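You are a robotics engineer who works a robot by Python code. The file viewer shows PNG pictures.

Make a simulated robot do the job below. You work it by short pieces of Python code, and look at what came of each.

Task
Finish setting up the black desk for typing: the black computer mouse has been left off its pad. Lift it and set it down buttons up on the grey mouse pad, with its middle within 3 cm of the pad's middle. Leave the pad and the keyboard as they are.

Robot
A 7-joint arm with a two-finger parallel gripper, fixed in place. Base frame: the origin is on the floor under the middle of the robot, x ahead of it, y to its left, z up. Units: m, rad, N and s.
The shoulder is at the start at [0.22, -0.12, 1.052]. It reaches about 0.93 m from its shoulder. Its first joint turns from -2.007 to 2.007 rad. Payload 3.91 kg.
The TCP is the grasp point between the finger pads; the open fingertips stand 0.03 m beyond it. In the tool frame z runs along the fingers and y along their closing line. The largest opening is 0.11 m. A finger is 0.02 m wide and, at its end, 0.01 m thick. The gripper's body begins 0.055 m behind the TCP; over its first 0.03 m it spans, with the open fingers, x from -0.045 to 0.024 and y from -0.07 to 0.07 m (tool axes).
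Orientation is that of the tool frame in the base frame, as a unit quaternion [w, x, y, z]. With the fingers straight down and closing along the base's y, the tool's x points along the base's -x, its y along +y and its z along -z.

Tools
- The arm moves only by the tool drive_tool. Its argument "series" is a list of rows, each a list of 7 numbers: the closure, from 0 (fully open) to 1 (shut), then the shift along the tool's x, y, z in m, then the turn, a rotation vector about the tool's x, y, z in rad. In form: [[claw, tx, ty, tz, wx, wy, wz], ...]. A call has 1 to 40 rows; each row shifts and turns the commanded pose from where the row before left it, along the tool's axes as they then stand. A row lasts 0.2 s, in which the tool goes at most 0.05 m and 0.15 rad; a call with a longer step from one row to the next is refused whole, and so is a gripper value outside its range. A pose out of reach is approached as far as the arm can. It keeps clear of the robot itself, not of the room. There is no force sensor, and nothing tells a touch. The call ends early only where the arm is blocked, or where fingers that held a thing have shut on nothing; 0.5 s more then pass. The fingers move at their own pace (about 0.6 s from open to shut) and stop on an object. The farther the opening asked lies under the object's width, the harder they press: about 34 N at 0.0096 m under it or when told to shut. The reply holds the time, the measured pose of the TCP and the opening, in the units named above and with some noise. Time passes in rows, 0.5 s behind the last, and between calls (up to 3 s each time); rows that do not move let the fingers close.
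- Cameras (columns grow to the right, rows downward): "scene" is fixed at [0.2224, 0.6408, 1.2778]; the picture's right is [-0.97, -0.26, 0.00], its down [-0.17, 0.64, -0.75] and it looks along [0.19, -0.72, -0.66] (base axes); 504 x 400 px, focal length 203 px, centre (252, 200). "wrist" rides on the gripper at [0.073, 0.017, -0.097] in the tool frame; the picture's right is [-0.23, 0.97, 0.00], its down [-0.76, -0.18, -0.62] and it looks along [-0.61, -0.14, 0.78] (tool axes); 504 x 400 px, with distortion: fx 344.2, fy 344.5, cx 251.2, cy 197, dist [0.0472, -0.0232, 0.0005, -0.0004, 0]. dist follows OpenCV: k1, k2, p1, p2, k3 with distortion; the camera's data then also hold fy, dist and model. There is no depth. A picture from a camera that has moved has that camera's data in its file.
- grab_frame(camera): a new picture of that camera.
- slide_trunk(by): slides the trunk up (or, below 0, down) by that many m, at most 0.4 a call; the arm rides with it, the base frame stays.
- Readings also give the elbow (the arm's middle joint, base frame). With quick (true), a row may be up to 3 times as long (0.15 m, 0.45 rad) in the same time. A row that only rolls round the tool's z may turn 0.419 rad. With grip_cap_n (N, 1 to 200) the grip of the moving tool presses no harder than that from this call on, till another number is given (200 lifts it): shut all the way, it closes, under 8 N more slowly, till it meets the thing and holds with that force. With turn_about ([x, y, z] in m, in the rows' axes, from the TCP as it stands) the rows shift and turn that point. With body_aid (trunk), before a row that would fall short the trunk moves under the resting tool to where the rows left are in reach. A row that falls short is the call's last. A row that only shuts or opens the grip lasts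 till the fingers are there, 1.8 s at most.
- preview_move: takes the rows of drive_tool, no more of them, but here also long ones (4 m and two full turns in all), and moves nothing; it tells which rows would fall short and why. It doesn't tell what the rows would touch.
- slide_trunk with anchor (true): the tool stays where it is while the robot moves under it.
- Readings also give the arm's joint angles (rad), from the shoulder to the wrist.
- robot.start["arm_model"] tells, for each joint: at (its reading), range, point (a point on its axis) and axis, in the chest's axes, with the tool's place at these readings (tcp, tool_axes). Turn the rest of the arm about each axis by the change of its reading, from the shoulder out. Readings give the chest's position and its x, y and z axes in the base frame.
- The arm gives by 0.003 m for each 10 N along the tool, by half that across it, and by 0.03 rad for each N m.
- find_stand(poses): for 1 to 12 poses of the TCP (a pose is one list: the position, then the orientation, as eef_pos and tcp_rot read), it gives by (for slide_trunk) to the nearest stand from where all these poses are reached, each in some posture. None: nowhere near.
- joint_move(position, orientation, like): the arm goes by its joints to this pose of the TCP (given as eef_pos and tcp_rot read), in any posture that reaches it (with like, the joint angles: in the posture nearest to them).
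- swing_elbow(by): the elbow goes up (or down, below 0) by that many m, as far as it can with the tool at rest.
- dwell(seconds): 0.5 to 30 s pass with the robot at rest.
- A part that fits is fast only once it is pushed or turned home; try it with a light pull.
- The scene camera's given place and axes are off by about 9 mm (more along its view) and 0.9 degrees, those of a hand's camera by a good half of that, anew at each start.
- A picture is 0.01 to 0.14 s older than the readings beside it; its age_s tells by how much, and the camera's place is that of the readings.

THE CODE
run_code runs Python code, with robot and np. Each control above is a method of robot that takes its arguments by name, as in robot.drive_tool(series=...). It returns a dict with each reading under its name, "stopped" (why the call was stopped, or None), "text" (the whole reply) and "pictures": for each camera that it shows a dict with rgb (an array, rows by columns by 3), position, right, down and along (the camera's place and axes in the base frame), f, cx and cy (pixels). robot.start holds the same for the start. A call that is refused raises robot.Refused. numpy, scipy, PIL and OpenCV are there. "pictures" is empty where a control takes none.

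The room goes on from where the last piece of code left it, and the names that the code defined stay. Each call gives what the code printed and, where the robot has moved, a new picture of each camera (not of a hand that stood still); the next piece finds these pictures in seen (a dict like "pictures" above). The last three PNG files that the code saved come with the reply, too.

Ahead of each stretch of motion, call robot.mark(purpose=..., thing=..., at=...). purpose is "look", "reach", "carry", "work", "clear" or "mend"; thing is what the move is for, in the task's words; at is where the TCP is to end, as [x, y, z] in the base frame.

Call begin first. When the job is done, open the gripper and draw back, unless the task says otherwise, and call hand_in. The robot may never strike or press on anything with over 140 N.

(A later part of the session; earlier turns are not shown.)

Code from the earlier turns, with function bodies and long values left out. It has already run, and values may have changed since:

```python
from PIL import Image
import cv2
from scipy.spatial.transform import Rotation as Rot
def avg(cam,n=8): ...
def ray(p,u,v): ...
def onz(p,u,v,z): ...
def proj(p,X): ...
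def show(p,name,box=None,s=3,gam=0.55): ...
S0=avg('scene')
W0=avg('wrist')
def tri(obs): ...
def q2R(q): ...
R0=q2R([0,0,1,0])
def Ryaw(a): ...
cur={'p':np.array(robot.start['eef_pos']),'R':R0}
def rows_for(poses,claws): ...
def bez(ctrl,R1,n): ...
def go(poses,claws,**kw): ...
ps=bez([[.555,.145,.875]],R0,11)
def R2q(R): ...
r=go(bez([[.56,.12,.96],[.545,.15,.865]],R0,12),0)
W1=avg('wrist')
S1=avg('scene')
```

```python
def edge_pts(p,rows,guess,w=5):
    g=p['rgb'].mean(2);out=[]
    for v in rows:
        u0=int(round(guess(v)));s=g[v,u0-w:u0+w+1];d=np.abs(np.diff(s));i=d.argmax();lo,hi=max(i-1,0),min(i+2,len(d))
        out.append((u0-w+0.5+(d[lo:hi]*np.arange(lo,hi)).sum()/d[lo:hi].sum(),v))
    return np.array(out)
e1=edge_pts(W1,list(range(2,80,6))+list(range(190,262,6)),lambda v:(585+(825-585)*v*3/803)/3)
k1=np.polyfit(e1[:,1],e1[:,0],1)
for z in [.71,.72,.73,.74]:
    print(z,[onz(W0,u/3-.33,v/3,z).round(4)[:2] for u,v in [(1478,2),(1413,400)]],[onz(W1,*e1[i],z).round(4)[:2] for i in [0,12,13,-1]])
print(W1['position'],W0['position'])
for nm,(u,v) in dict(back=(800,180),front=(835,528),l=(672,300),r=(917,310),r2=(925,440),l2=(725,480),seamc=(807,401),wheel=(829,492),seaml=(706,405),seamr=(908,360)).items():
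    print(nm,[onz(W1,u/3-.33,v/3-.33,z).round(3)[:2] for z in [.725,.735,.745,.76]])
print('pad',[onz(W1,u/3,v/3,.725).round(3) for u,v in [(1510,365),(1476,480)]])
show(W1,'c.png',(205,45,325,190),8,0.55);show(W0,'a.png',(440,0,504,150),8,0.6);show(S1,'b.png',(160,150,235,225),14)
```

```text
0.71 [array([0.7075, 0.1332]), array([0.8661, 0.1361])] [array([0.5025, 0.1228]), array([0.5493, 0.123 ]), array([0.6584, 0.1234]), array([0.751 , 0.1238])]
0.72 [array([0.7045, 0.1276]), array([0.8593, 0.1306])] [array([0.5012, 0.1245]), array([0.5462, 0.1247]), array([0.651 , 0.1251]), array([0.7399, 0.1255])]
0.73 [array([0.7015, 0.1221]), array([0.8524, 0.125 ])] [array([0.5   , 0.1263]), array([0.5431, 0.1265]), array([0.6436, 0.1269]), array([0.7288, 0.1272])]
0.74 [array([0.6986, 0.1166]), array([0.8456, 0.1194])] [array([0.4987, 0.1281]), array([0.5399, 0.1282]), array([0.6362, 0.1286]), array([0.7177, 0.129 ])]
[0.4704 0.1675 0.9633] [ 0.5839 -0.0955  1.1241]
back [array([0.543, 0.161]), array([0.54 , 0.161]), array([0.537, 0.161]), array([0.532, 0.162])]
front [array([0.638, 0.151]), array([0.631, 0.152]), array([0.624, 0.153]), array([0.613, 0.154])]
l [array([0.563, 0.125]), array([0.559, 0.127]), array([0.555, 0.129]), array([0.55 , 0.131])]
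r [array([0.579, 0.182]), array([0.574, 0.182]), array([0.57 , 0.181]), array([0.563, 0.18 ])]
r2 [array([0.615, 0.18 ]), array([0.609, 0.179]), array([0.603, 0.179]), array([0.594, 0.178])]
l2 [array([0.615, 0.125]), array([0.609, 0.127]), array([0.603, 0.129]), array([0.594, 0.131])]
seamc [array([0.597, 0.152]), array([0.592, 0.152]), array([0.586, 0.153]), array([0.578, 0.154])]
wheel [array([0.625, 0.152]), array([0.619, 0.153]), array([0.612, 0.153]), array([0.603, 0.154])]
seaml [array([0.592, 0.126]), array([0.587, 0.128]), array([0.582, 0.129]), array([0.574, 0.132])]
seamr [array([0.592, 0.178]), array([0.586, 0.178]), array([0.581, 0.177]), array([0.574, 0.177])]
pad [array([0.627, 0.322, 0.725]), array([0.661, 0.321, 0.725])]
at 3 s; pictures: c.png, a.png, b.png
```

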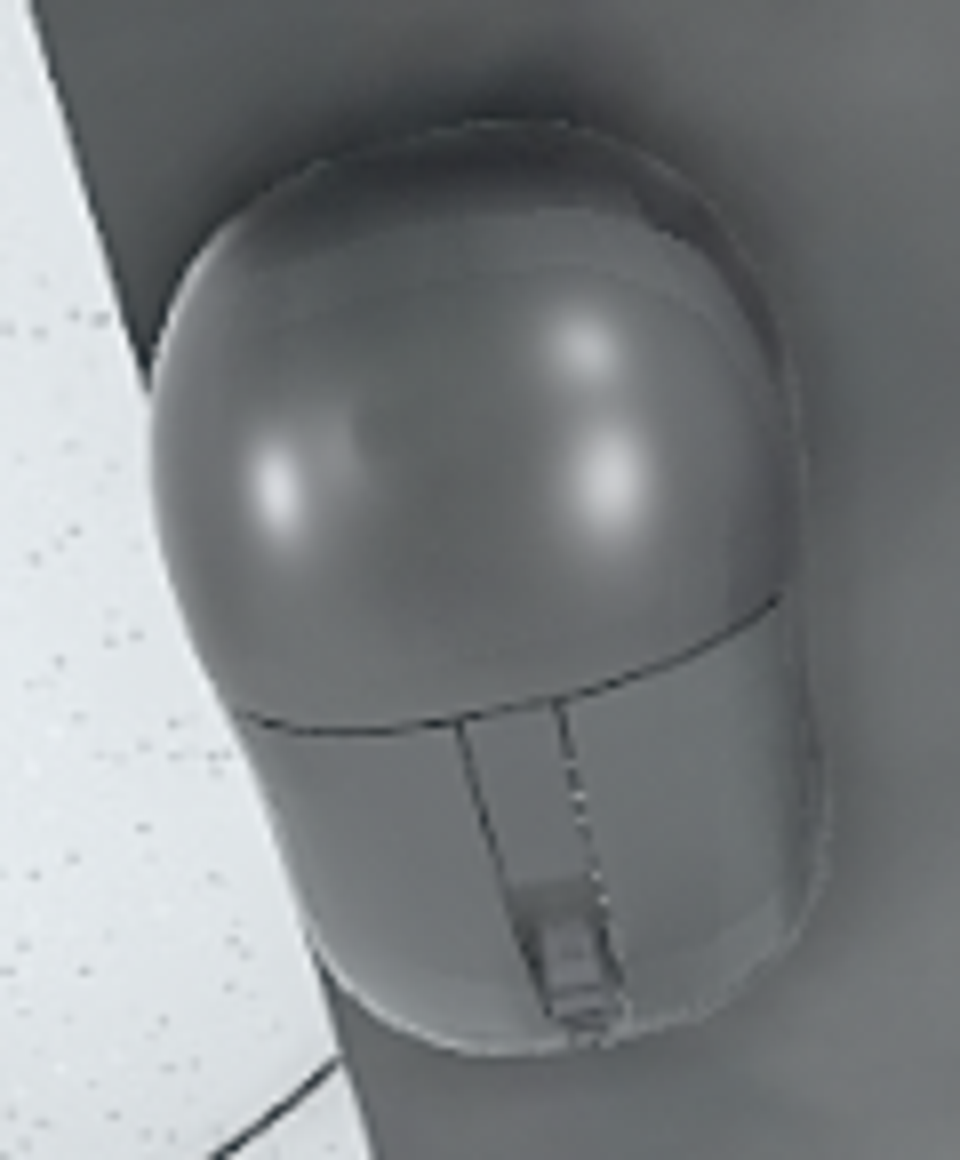

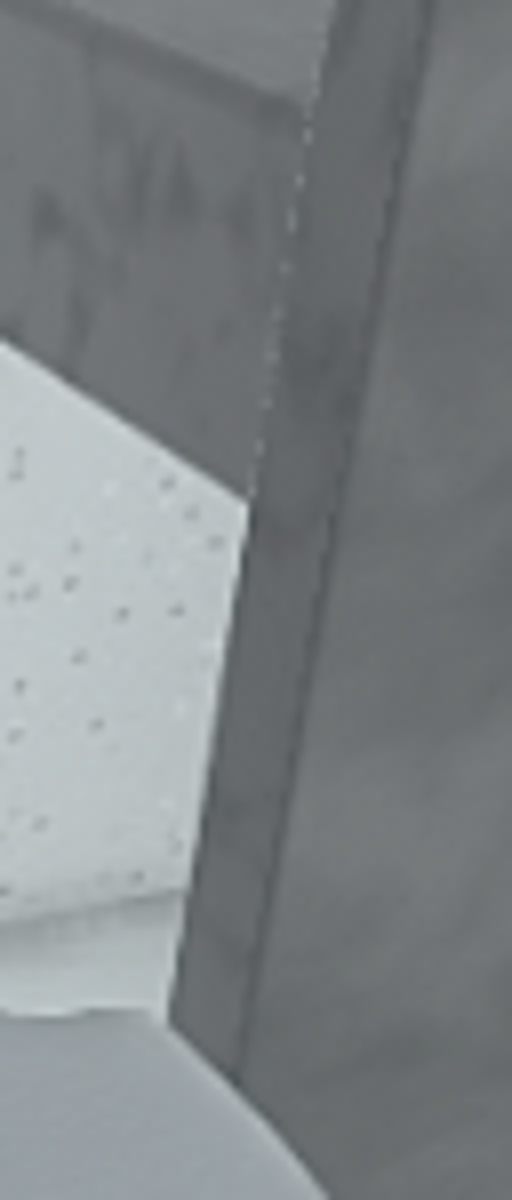

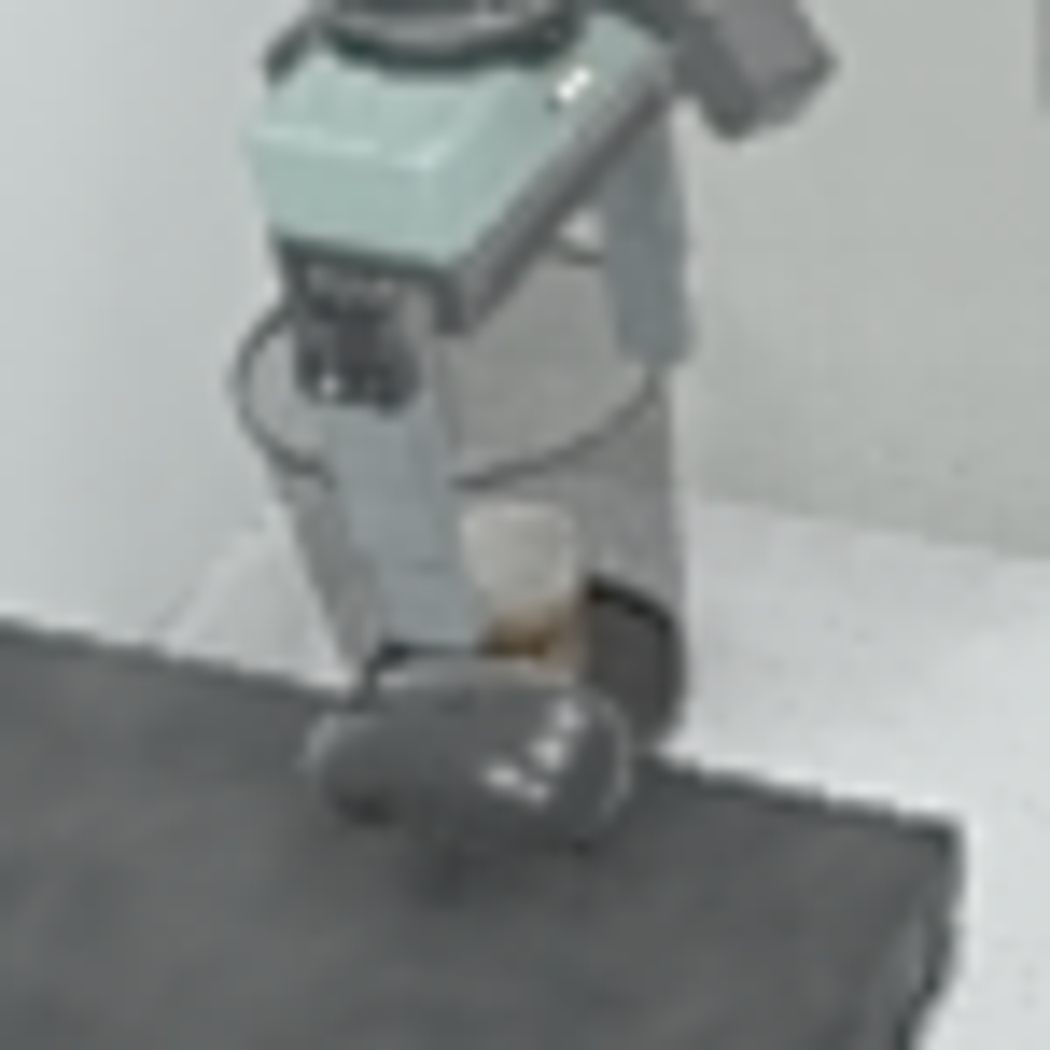

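```python
from scipy.optimize import least_squares
T1=np.array(r['eef_pos']);T0=np.array(robot.start['eef_pos'])
tips=np.array([[.01,-.055,.03],[-.01,-.055,.03],[.01,.055,.03],[-.01,.055,.03]])
tipobs=np.array([[347,467],[405,570],[1149,297],[1149,430]])/3-.33
print(proj(W1,T1+R0.apply(tips)).round(1),tipobs.round(1))
print(proj(S1,T1+np.array([[0,.062,-.03],[0,-.055,-.03]])),np.array([[160+432/14,150+645/14],[160+655/14,150+360/14]])-.5)
def ortho(p,z,x0,x1,y0,y1,res):
    xs=np.arange(x1,x0,-res);ys=np.arange(y1,y0,-res);X,Y=np.meshgrid(xs,ys,indexing='ij')
    uv=proj(p,np.stack([X.ravel(),Y.ravel(),np.full(X.size,z)],1)).reshape(*X.shape,2).astype(np.float32)
    return cv2.remap(p['rgb'].astype(np.float32),uv[...,0],uv[...,1],cv2.INTER_CUBIC)
a=ortho(W0,0,.55,1.3,-.6,.2,.0015);b=ortho(W1,0,.55,1.3,-.6,.2,.0015)
Image.fromarray(np.clip(np.hstack([a,b]),0,255).astype(np.uint8)).save('a.png')
ga=a.mean(2);gb=b.mean(2);ga-=cv2.GaussianBlur(ga,(0,0),5);gb-=cv2.GaussianBlur(gb,(0,0),5)
FM=[]
for i in range(50,ga.shape[0]-50,30):
  for j in range(50,ga.shape[1]-50,30):
    t=ga[i-25:i+26,j-25:j+26];s=gb[i-45:i+46,j-45:j+46]
    if a[i-25:i+26,j-25:j+26].min()<110 or b[i-30:i+31,j-30:j+31].min()<110: continue
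    m=cv2.matchTemplate(s,t,cv2.TM_CCOEFF_NORMED);ii,jj=np.unravel_index(m.argmax(),m.shape)
    if m.max()>.6:
        A=[1.3-i*.0015,.2-j*.0015,0];B=[1.3-(i+ii-20)*.0015,.2-(j+jj-20)*.0015,0]
        FM.append((proj(W0,A)[0],proj(W1,B)[0]));print(np.round(A,2)[:2],ii-20,jj-20,round(m.max(),2),end='; ')
```

```text
[[122.  151.5]
 [141.7 187.8]
 [386.1  95.4]
 [385.4 140.5]] [[115.3 155.3]
 [134.7 189.7]
 [382.7  98.7]
 [382.7 143. ]]
[[191.03188425 200.34369058]
 [206.07429357 179.93310615]] [[190.35714286 195.57142857]
 [206.28571429 175.21428571]]
[ 1.23 -0.32] 1 0 0.87; [ 1.23 -0.37] 1 0 0.85; [ 1.23 -0.42] 1 0 0.85; [ 1.18 -0.24] 1 0 0.89; [ 1.18 -0.28] 1 0 0.87; [ 1.18 -0.32] 0 0 0.84; [ 1.18 -0.37] 0 0 0.87; [ 1.14 -0.19] 1 0 0.86; [ 1.14 -0.24] 1 0 0.87; [ 1.14 -0.28] 1 0 0.88; [ 1.14 -0.32] 1 0 0.79; [ 1.09 -0.1 ] 0 1 0.92; [ 1.09 -0.15] 0 1 0.88; [ 1.09 -0.19] 1 0 0.85; [ 1.09 -0.24] 0 0 0.85; [ 1.09 -0.28] 0 0 0.84; [ 1.09 -0.32] 0 0 0.82; [ 1.04 -0.05] 0 1 0.92; [ 1.04 -0.1 ] 0 1 0.93; [ 1.04 -0.15] 0 1 0.9; [ 1.04 -0.19] 0 0 0.86; [ 1.04 -0.24] 0 0 0.84; [ 1.04 -0.28] 0 0 0.85; [ 1.04 -0.32] 0 0 0.9; [ 1.   -0.05] 0 1 0.91; [ 1.  -0.1] 0 1 0.93; [ 1.   -0.15] 0 1 0.92; [ 1.   -0.19] 0 1 0.85; [ 1.   -0.24] 0 0 0.9; [ 1.   -0.28] 0 0 0.92; [ 1.   -0.32] 0 0 0.91; [ 0.96 -0.1 ] 0 1 0.9; [ 0.96 -0.15] 0 1 0.88; [ 0.96 -0.19] 0 1 0.86; [ 0.96 -0.24] 0 0 0.89; [ 0.96 -0.28] 0 0 0.94; [ 0.96 -0.32] 0 0 0.93; [ 0.91 -0.1 ] 0 1 0.93; [ 0.91 -0.15] 0 1 0.91; [ 0.91 -0.19] 0 1 0.89; [ 0.91 -0.24] 0 0 0.92; [ 0.91 -0.28] 0 0 0.92; [ 0.91 -0.32] 0 0 0.92; [ 0.86 -0.1 ] 0 1 0.95; [ 0.86 -0.15] 0 1 0.93; [ 0.86 -0.19] 0 1 0.92; [ 0.86 -0.24] 0 0 0.93; [ 0.86 -0.28] 0 0 0.94; [ 0.86 -0.32] 0 0 0.93; [ 0.86 -0.37] 0 0 0.93; [ 0.86 -0.42] 0 0 0.93; [ 0.86 -0.46] 0 0 0.89;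 [ 0.86 -0.5 ] 0 -1 0.92; [ 0.82 -0.1 ] 0 1 0.85; [ 0.82 -0.15] 0 1 0.92; [ 0.82 -0.19] 0 1 0.91; [ 0.82 -0.24] 0 1 0.92; [ 0.82 -0.28] 0 0 0.93; [ 0.82 -0.32] 0 0 0.93; [ 0.82 -0.37] 0 0 0.94; [ 0.82 -0.42] 0 0 0.93; [ 0.82 -0.46] 0 0 0.93; [ 0.82 -0.5 ] 0 0 0.91; [ 0.78 -0.32] 0 0 0.91; [ 0.78 -0.37] 0 0 0.91; [ 0.78 -0.42] 0 0 0.92; [ 0.78 -0.46] 0 0 0.92; [ 0.78 -0.5 ] 0 0 0.9; [ 0.73 -0.5 ] 0 -1 0.78;
at 3 s; pictures: a.png
```

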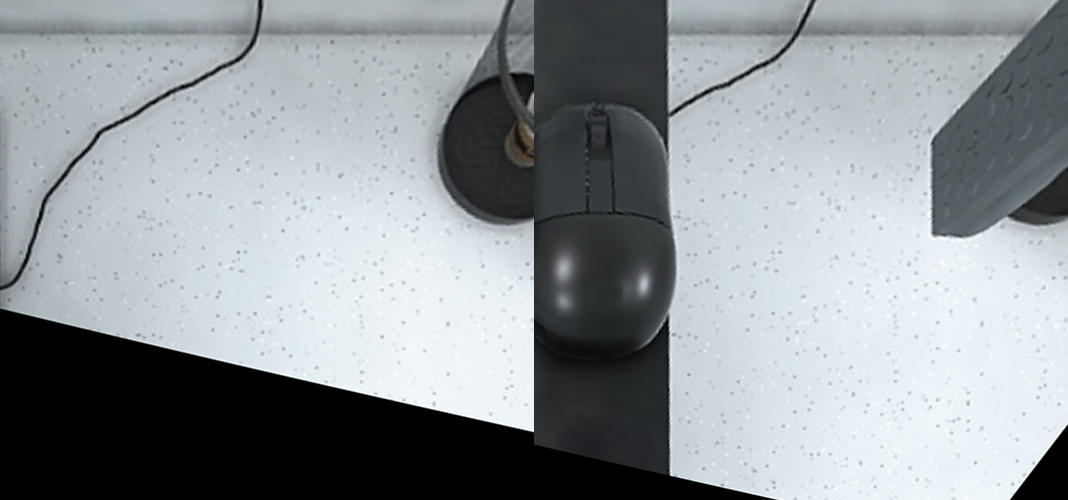

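```python
def adj(p,x,Rt=None):
    q=dict(p);t,w=x[:3],x[3:6]
    if Rt is not None: t,w=Rt.apply(t),Rt.apply(w)
    q['position']=p['position']+t
    for k in ['right','down','along']: q[k]=Rot.from_rotvec(w).apply(p[k])
    return q
# desk edge in scene (vertical scan)
g=S0['rgb'].mean(2);es=[]
for u in list(range(90,170,8))+[210,216,222]:
    v0=int(round(178+(u-85)*31/143.5));d=np.abs(np.diff(g[v0-4:v0+5,u]));i=d.argmax();es.append((u,v0-4+.5+(d[i-1:i+2]*np.arange(i-1,i+2)).sum()/d[i-1:i+2].sum()))
e0=[(440+432/8-.5,10/8-.5),(440+335/8-.5,540/8-.5),(440+240/8-.5,1070/8-.5)]
# pad rim lines in scene
from scipy.ndimage import map_coordinates
def rim(p,A,B):
    g=p['rgb'].mean(2);A,B=np.array(A),np.array(B);d=(B-A)/np.linalg.norm(B-A);n=np.array([-d[1],d[0]]);o=[]
    for t in np.linspace(.15,.85,15):
        c=A+(B-A)*t;s=np.linspace(-3,3,61);q=c+s[:,None]*n;o.append(q[map_coordinates(g,[q[:,1],q[:,0]],order=3).argmax()])
    o=np.array(o);m=o.mean(0);dd=np.linalg.svd(o-m)[2][0];return np.cross([*m,1],[*(m+dd),1])
c0=[(133,228.5),(181,242),(129.5,315.5),(72.5,291.5)]
Ls=[rim(S0,c0[i],c0[(i+1)%4]) for i in range(4)];pc=[np.cross(Ls[i-1],Ls[i]) for i in range(4)];pc=np.array([c[:2]/c[2] for c in pc]);print(pc.round(1))
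def res(x):
    w0,w1,s=adj(W0,x[:6],R0),adj(W1,x[:6],R0),adj(S0,x[6:12]);z,y0,k=x[12:15];o=[]
    o+=list(x[:3]/.003)+list(x[3:6]/.006)+list(x[6:9]/.007)+list(x[9:12]/.012)
    for a,b in FM[::2]: o+=list((onz(w0,*a,0)-onz(w1,*b,0))[:2]/.003)
    o+=list((proj(w1,T1+R0.apply(tips))-tipobs).ravel()/2.5)
    o+=list((proj(s,T1+np.array([[0,.062,-.03],[0,-.055,-.03]]))-[[190.4,195.6],[206.3,175.2]]).ravel()/.8)
    o+=list((proj(s,T0+np.array([[0,.062,-.03]]))-[[189.9,115.2]]).ravel()/.8)
    for p,E,sg in [(w0,e0,.001),(w1,e1[::5],.001),(s,es[::2],.003)]:
        for e in E: X=onz(p,*e,z);o.append((X[1]-y0-k*(X[0]-.6))/sg)
    C=np.array([onz(s,*c,z) for c in pc]);o+=list((C[0]+C[2]-C[1]-C[3])[:2]/.002);o.append((np.linalg.norm(C[0]-C[2])-np.linalg.norm(C[1]-C[3]))/.002)
    X=onz(w1,1490/3-.33,450/3-.33,z);o.append(np.cross(C[1]-C[0],X-C[0])[2]/np.linalg.norm(C[1]-C[0])/.002)
    o+=list(np.concatenate([proj(p,tri([(w0,430/3,440/3),(s,196,189.4)])[0])[0]-uv for p,uv in [(w0,[430/3,440/3]),(s,[196,189.4])]])/1.)
    return np.array(o)
f=least_squares(res,np.r_[np.zeros(12),.725,.125,0],x_scale=.01);X_=f.x
print(X_.round(4),np.sqrt(np.diag(np.linalg.inv(f.jac.T@f.jac))).round(4),f.cost)
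zd=X_[12];s=adj(S0,X_[6:12]);w1=adj(W1,X_[:6],R0)
C=np.array([onz(s,*c,zd+.003) for c in pc]);print(C.round(3),C.mean(0).round(4))
for nm,(u,v,h) in dict(back=(780,183,.006),front=(835,528,.02),l=(672,300,.018),r=(917,310,.015),r2=(925,440,.012),l2=(725,480,.016),seamc=(807,401,.034),wheel=(829,492,.031)).items():
    print(nm,onz(w1,u/3-.33,v/3-.33,zd+h).round(4))
for nm,uv in dict(front=(181.6,204),back=(204.5,204.5),top=(194,196.6)).items():
    d=ray(s,*uv);print(nm,(s['position']+d*(.154-s['position'][1])/d[1]).round(3))
for x in [.8,.85,.9]:
    print('monitor',[(s['position']+ray(s,*uv)*(x-s['position'][0])/ray(s,*uv)[0]).round(3) for uv in [(82,220),(0,127),(0,286)]])
```

```text
[[133.  229.1]
 [180.1 243.3]
 [129.6 314.6]
 [ 72.4 291. ]]
[-3.000e-04  2.500e-03  2.300e-03  3.800e-03 -7.000e-04  5.000e-04
 -7.200e-03  7.200e-03 -1.400e-03  4.300e-03  1.250e-02  1.530e-02
  7.219e-01  1.271e-01  9.000e-04] [0.0008 0.0008 0.0011 0.0035 0.0032 0.0026 0.0042 0.0041 0.0046 0.0053
 0.0044 0.0047 0.0021 0.0009 0.0048] 6.989081431729963
[[0.73  0.321 0.725]
 [0.543 0.328 0.725]
 [0.551 0.553 0.725]
 [0.739 0.546 0.725]] [0.6409 0.437  0.7249]
back [0.5416 0.158  0.7279]
front [0.6247 0.1543 0.7419]
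l [0.5571 0.1298 0.7399]
r [0.5731 0.1829 0.7369]
r2 [0.6089 0.1806 0.7339]
l2 [0.6067 0.1295 0.7379]
seamc [0.5798 0.1554 0.7559]
wheel [0.6064 0.1556 0.7529]
front [0.641 0.154 0.718]
back [0.537 0.154 0.743]
top [0.575 0.154 0.773]
monitor [array([0.8  , 0.395, 0.828]), array([0.8  , 0.404, 1.109]), array([0.8  , 0.601, 0.83 ])]
monitor [array([0.85 , 0.373, 0.79 ]), array([0.85 , 0.383, 1.095]), array([0.85 , 0.597, 0.792])]
monitor [array([0.9  , 0.352, 0.751]), array([0.9  , 0.362, 1.08 ]), array([0.9  , 0.593, 0.754])]
at 3 s; pictures: none, as the robot has not moved
```

```python
Rg=Rot.from_euler('y',-15,degrees=True)*R0
G=np.array([.579,.1555,.759])
cur['p']=T1.copy()
ps=bez([[.563,.1555,.82],G],Rg,9)
cl=list(np.minimum(np.linspace(.04,.36,9),.2))
print(robot.preview_move(series=rows_for(ps+[(G+[0,0,.06],Rg),(np.array([.634,.437,.82]),Rg),(np.array([.634,.437,.76]),Rg)],cl+[.2]*3))['text'])
robot.mark(purpose="reach",thing="black computer mouse",at=G.tolist())
r=go(ps,cl)
W2=avg('wrist');S2=avg('scene')
show(W2,'c.png',None,3,0.7);show(S2,'b.png',(160,155,235,225),14)
```

```text
every row is in reach
time_s: 5.5
eef_pos: [0.5792, 0.156, 0.7604]
tcp_rot: [0.132, 0.002, 0.991, -0.002]
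grip_width: 0.0879
joint angles: [-0.944, 0.845, -0.25, 2.112, -0.211, 0.016, 1.009]
elbow: [0.4086, 0.1244, 1.2766]
joints allow a turn about the tool's z of: [5.061, -5.236]
trunk travel left (down, up): [-0.627, 0.363]
chest position: [0.2212, 0.0003, 1.0525]
chest axes: [[1.0, 0.0, -0.0009], [0.0, 1.0, -0.0001], [0.0009, 0.0001, 1.0]]
at 6 s; pictures: scene, wrist, c.png, b.png
```

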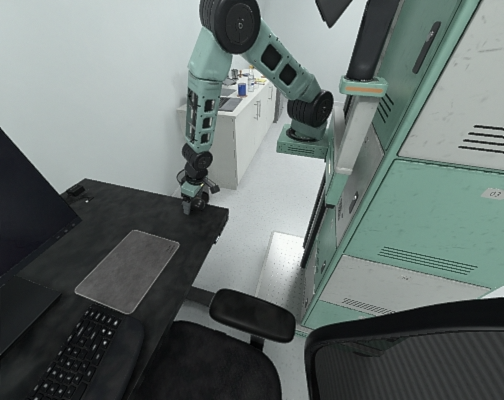

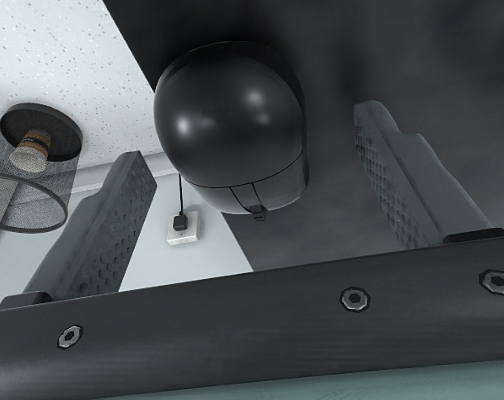

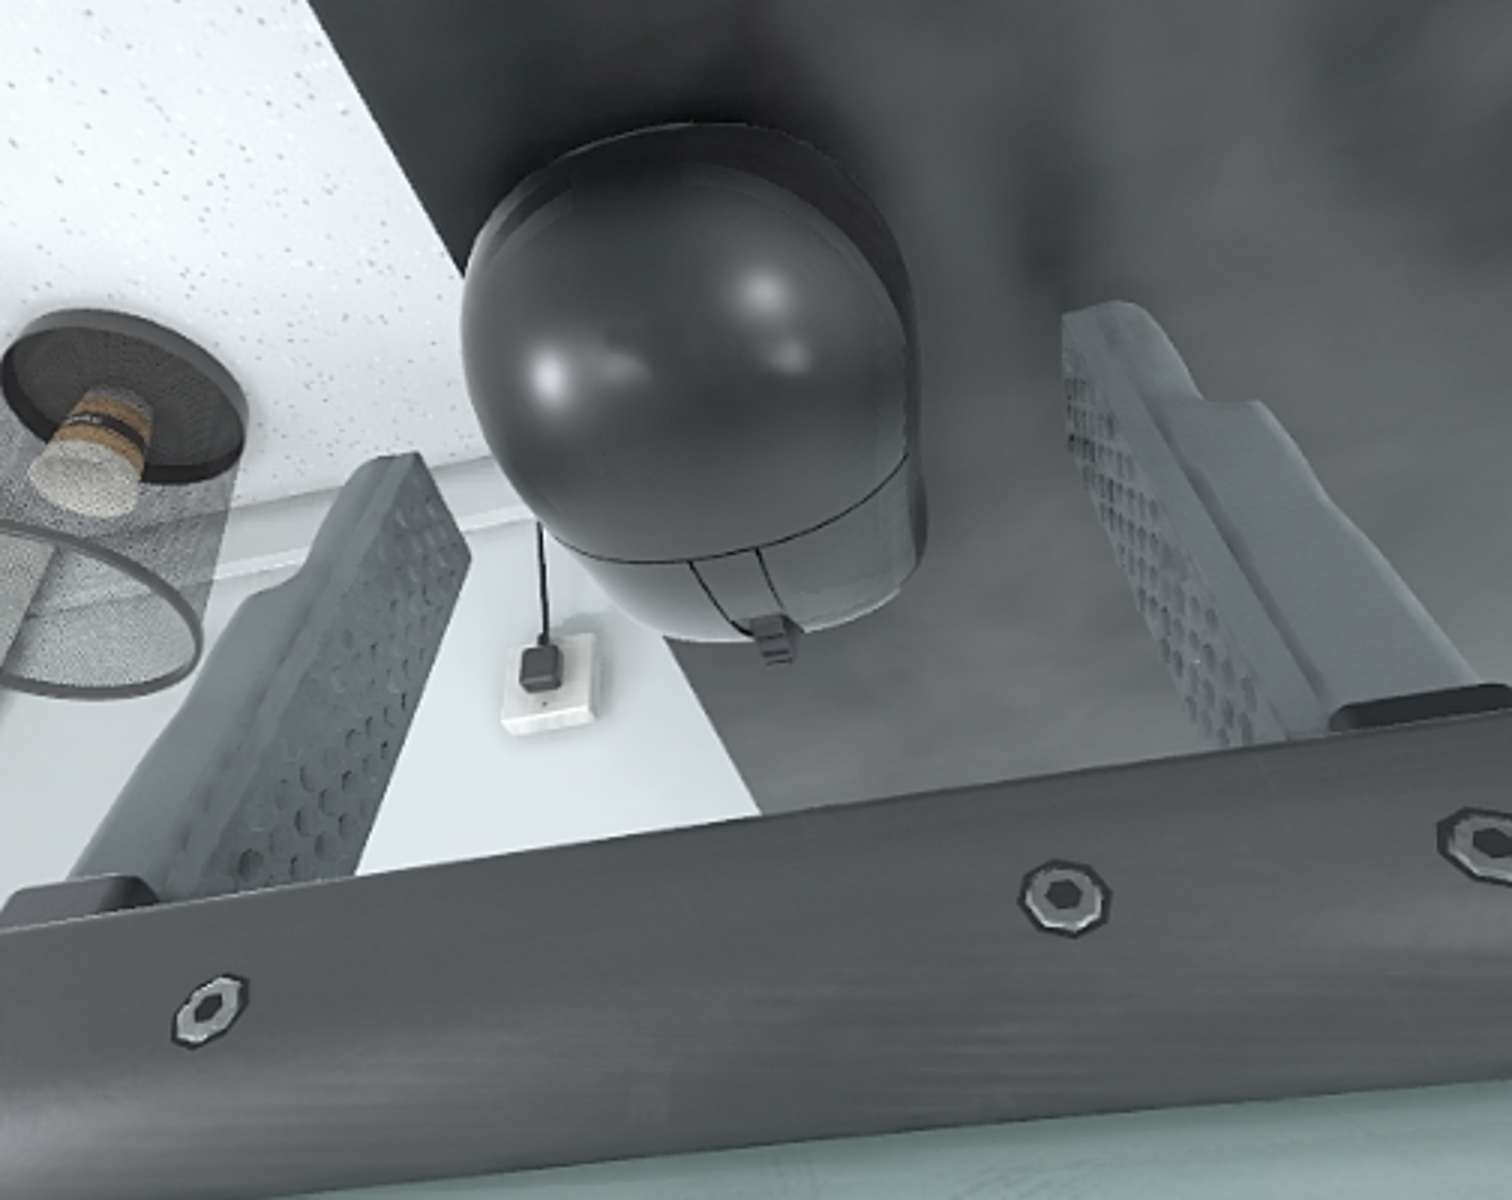

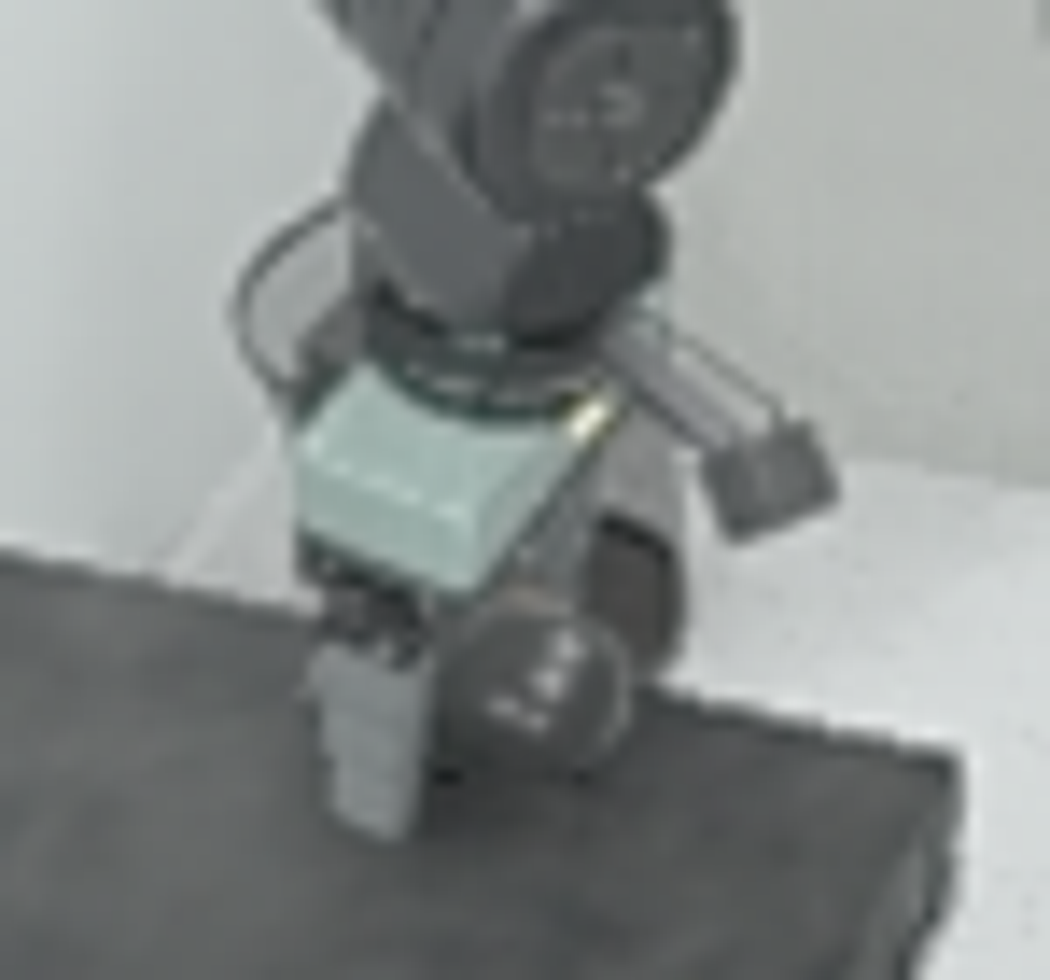

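```python
w2=adj(W2,X_[:6],Rg)
def t12(a,b): 
    X,e=tri([(w1,205+a[0]/8-.5,45+a[1]/8-.5),(w2,b[0]/3-.33,b[1]/3-.33)]);return X.round(4),e
print(t12((459,721),(691,561)),t12((558,701),(757,548)),t12((780,598),(906,456)),t12((570,950),(770,628)),sep='\n')
for z in [.715,.722,.729]:
    print(z,[onz(w2,u/3-.33,v/3-.33,z).round(4) for u,v in [(308,1),(460,268),(762,812)]],[onz(w1,*e1[i],z).round(4)[:2] for i in [0,-1]], onz(w2,700/3,122/3,z+.005).round(4),onz(w1,790/3,181/3,z+.005).round(4))
```

```text
(array([0.58  , 0.1505, 0.7552]), [array([-0.5, -0.1]), array([0.9, 0.1])])
(array([0.5801, 0.1588, 0.755 ]), [array([-0.6, -0. ]), array([1.1, 0. ])])
(array([0.5805, 0.1783, 0.7445]), [array([-0.6,  0.1]), array([ 1.1, -0.2])])
(array([0.6104, 0.1545, 0.7458]), [array([-0.7, -0. ]), array([1.1, 0. ])])
0.715 [array([0.5259, 0.1244, 0.715 ]), array([0.56  , 0.1249, 0.715 ]), array([0.7384, 0.1259, 0.715 ])] [array([0.5021, 0.1256]), array([0.7437, 0.1264])] [0.5462 0.1616 0.72  ] [0.5443 0.1601 0.72  ]
0.722 [array([0.5235, 0.1274, 0.722 ]), array([0.5556, 0.1279, 0.722 ]), array([0.7235, 0.1288, 0.722 ])] [array([0.5012, 0.1269]), array([0.736 , 0.1277])] [0.5424 0.1625 0.727 ] [0.5422 0.1603 0.727 ]
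0.729 [array([0.521 , 0.1305, 0.729 ]), array([0.5511, 0.1309, 0.729 ]), array([0.7085, 0.1318, 0.729 ])] [array([0.5003, 0.1281]), array([0.7282, 0.1289])] [0.5386 0.1633 0.734 ] [0.54   0.1606 0.734 ]
at 6 s; pictures: none, as the robot has not moved
```

```python
G2=G+[0,-.0005,-.003]
robot.mark(purpose="reach",thing="black computer mouse",at=G2.tolist())
r=go([(G2,Rg),(G2,Rg)],[.3,1],grip_cap_n=18)
Tg=np.array(r['eef_pos']);W3=avg('wrist',4)
```

```text
time_s: 7.7
eef_pos: [0.5808, 0.1557, 0.7575]
tcp_rot: [0.129, 0.002, 0.992, -0.002]
grip_width: 0.0556
joint angles: [-0.937, 0.852, -0.244, 2.108, -0.211, 0.016, 1.005]
elbow: [0.412, 0.1258, 1.2761]
joints allow a turn about the tool's z of: [5.061, -6.283]
trunk travel left (down, up): [-0.627, 0.363]
chest position: [0.2212, 0.0002, 1.0525]
chest axes: [[1.0, 0.0, -0.0009], [0.0, 1.0, 0.0], [0.0009, 0.0, 1.0]]
at 8 s; pictures: scene, wrist
```

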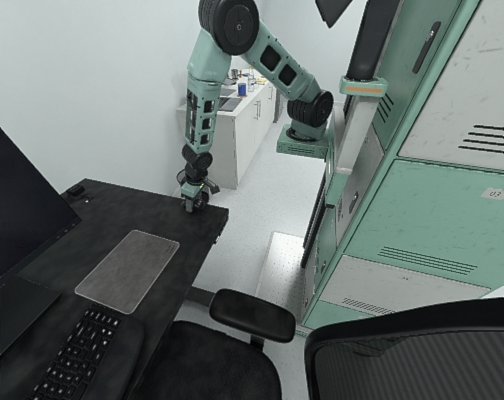

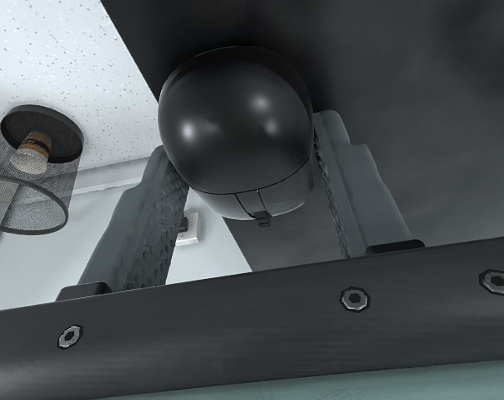

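```python
H=np.array([.634,.436,.79])
ps=bez([G2+[0,0,.07],G2+[0,0,.09],H+[0,0,.06],H],Rg,15)
print(robot.preview_move(series=rows_for(ps,[1]*15))['text'])
robot.mark(purpose="carry",thing="black computer mouse",at=[.634,.436,.76])
r=go(ps,1)
W4=avg('wrist');S4=avg('scene')
show(W4,'c.png',None,3,0.8);show(S4,'b.png',(50,170,220,330),6,.7)
```

```text
every row is in reach
time_s: 10.5
eef_pos: [0.615, 0.3306, 0.8348]
tcp_rot: [0.131, 0.001, 0.991, -0.003]
grip_width: 0.0207
joint angles: [-1.026, 0.883, -0.157, 1.559, -0.171, 0.557, 1.075]
elbow: [0.3926, 0.1504, 1.2647]
joints allow a turn about the tool's z of: [2.793, -4.712]
trunk travel left (down, up): [-0.627, 0.363]
chest position: [0.2212, 0.0005, 1.0523]
chest axes: [[1.0, 0.0001, -0.0009], [-0.0001, 1.0, -0.0002], [0.0009, 0.0002, 1.0]]
stopped in row 10: the held thing left the tool; the commanded pose is now the measured one
at 11 s; pictures: scene, wrist, c.png, b.png
```

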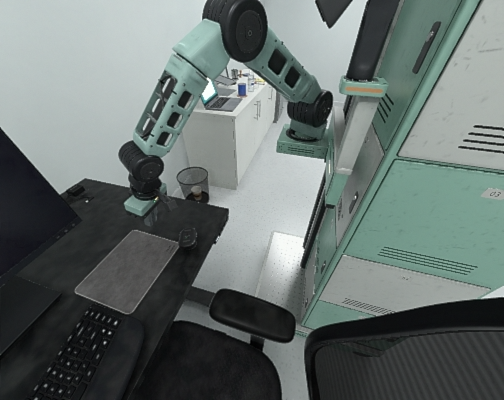

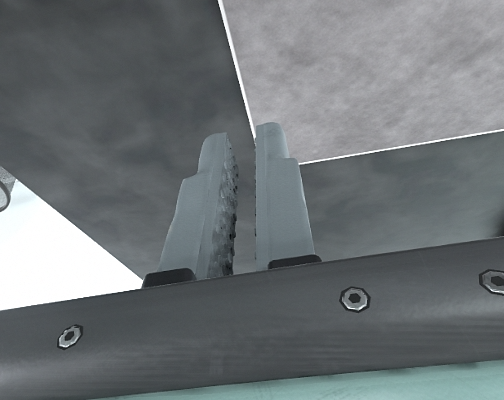

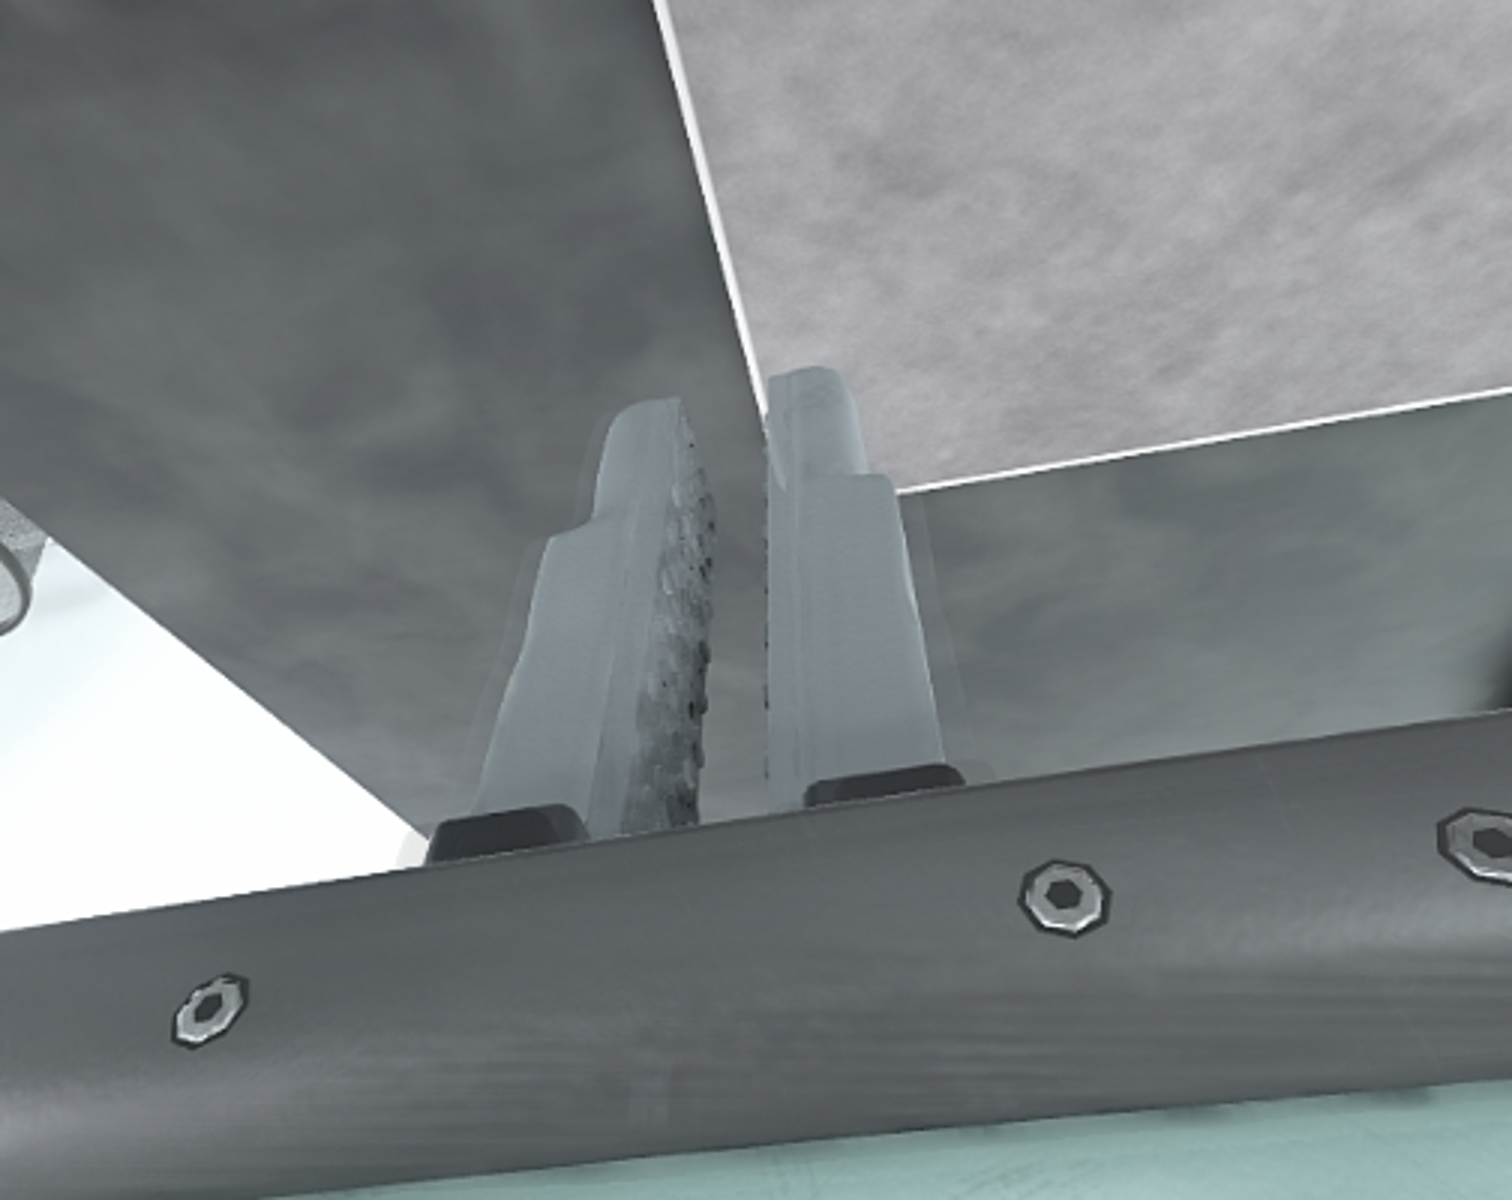

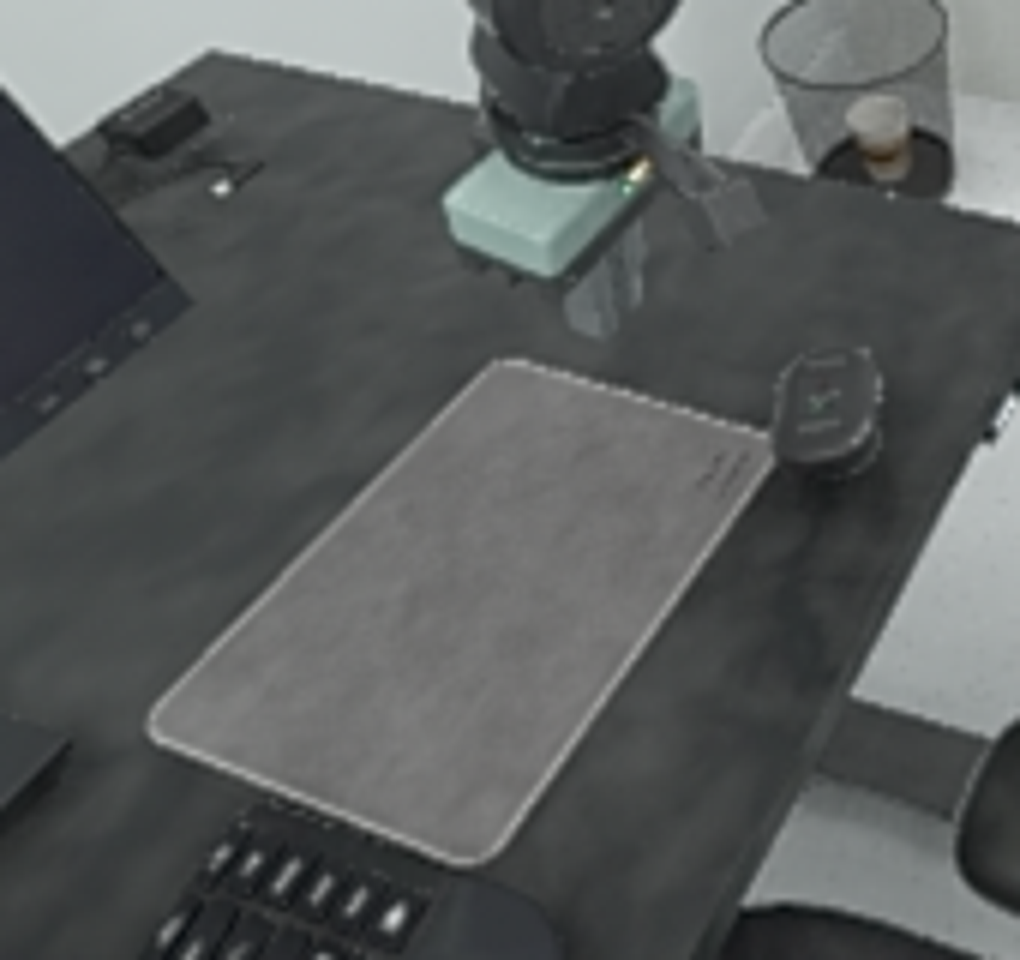

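```python
S5=avg('scene',12);W5=avg('wrist')
show(S5,'b.png',(160,210,220,270),16,.55);show(W3,'c.png',(120,30,380,270),5,.6)
g_=robot.grab_frame(camera='scene');print(g_['text'])
show(S5,'a.png',None,3,.7)
```

```text
taken
at 11 s; pictures: b.png, c.png, a.png
```

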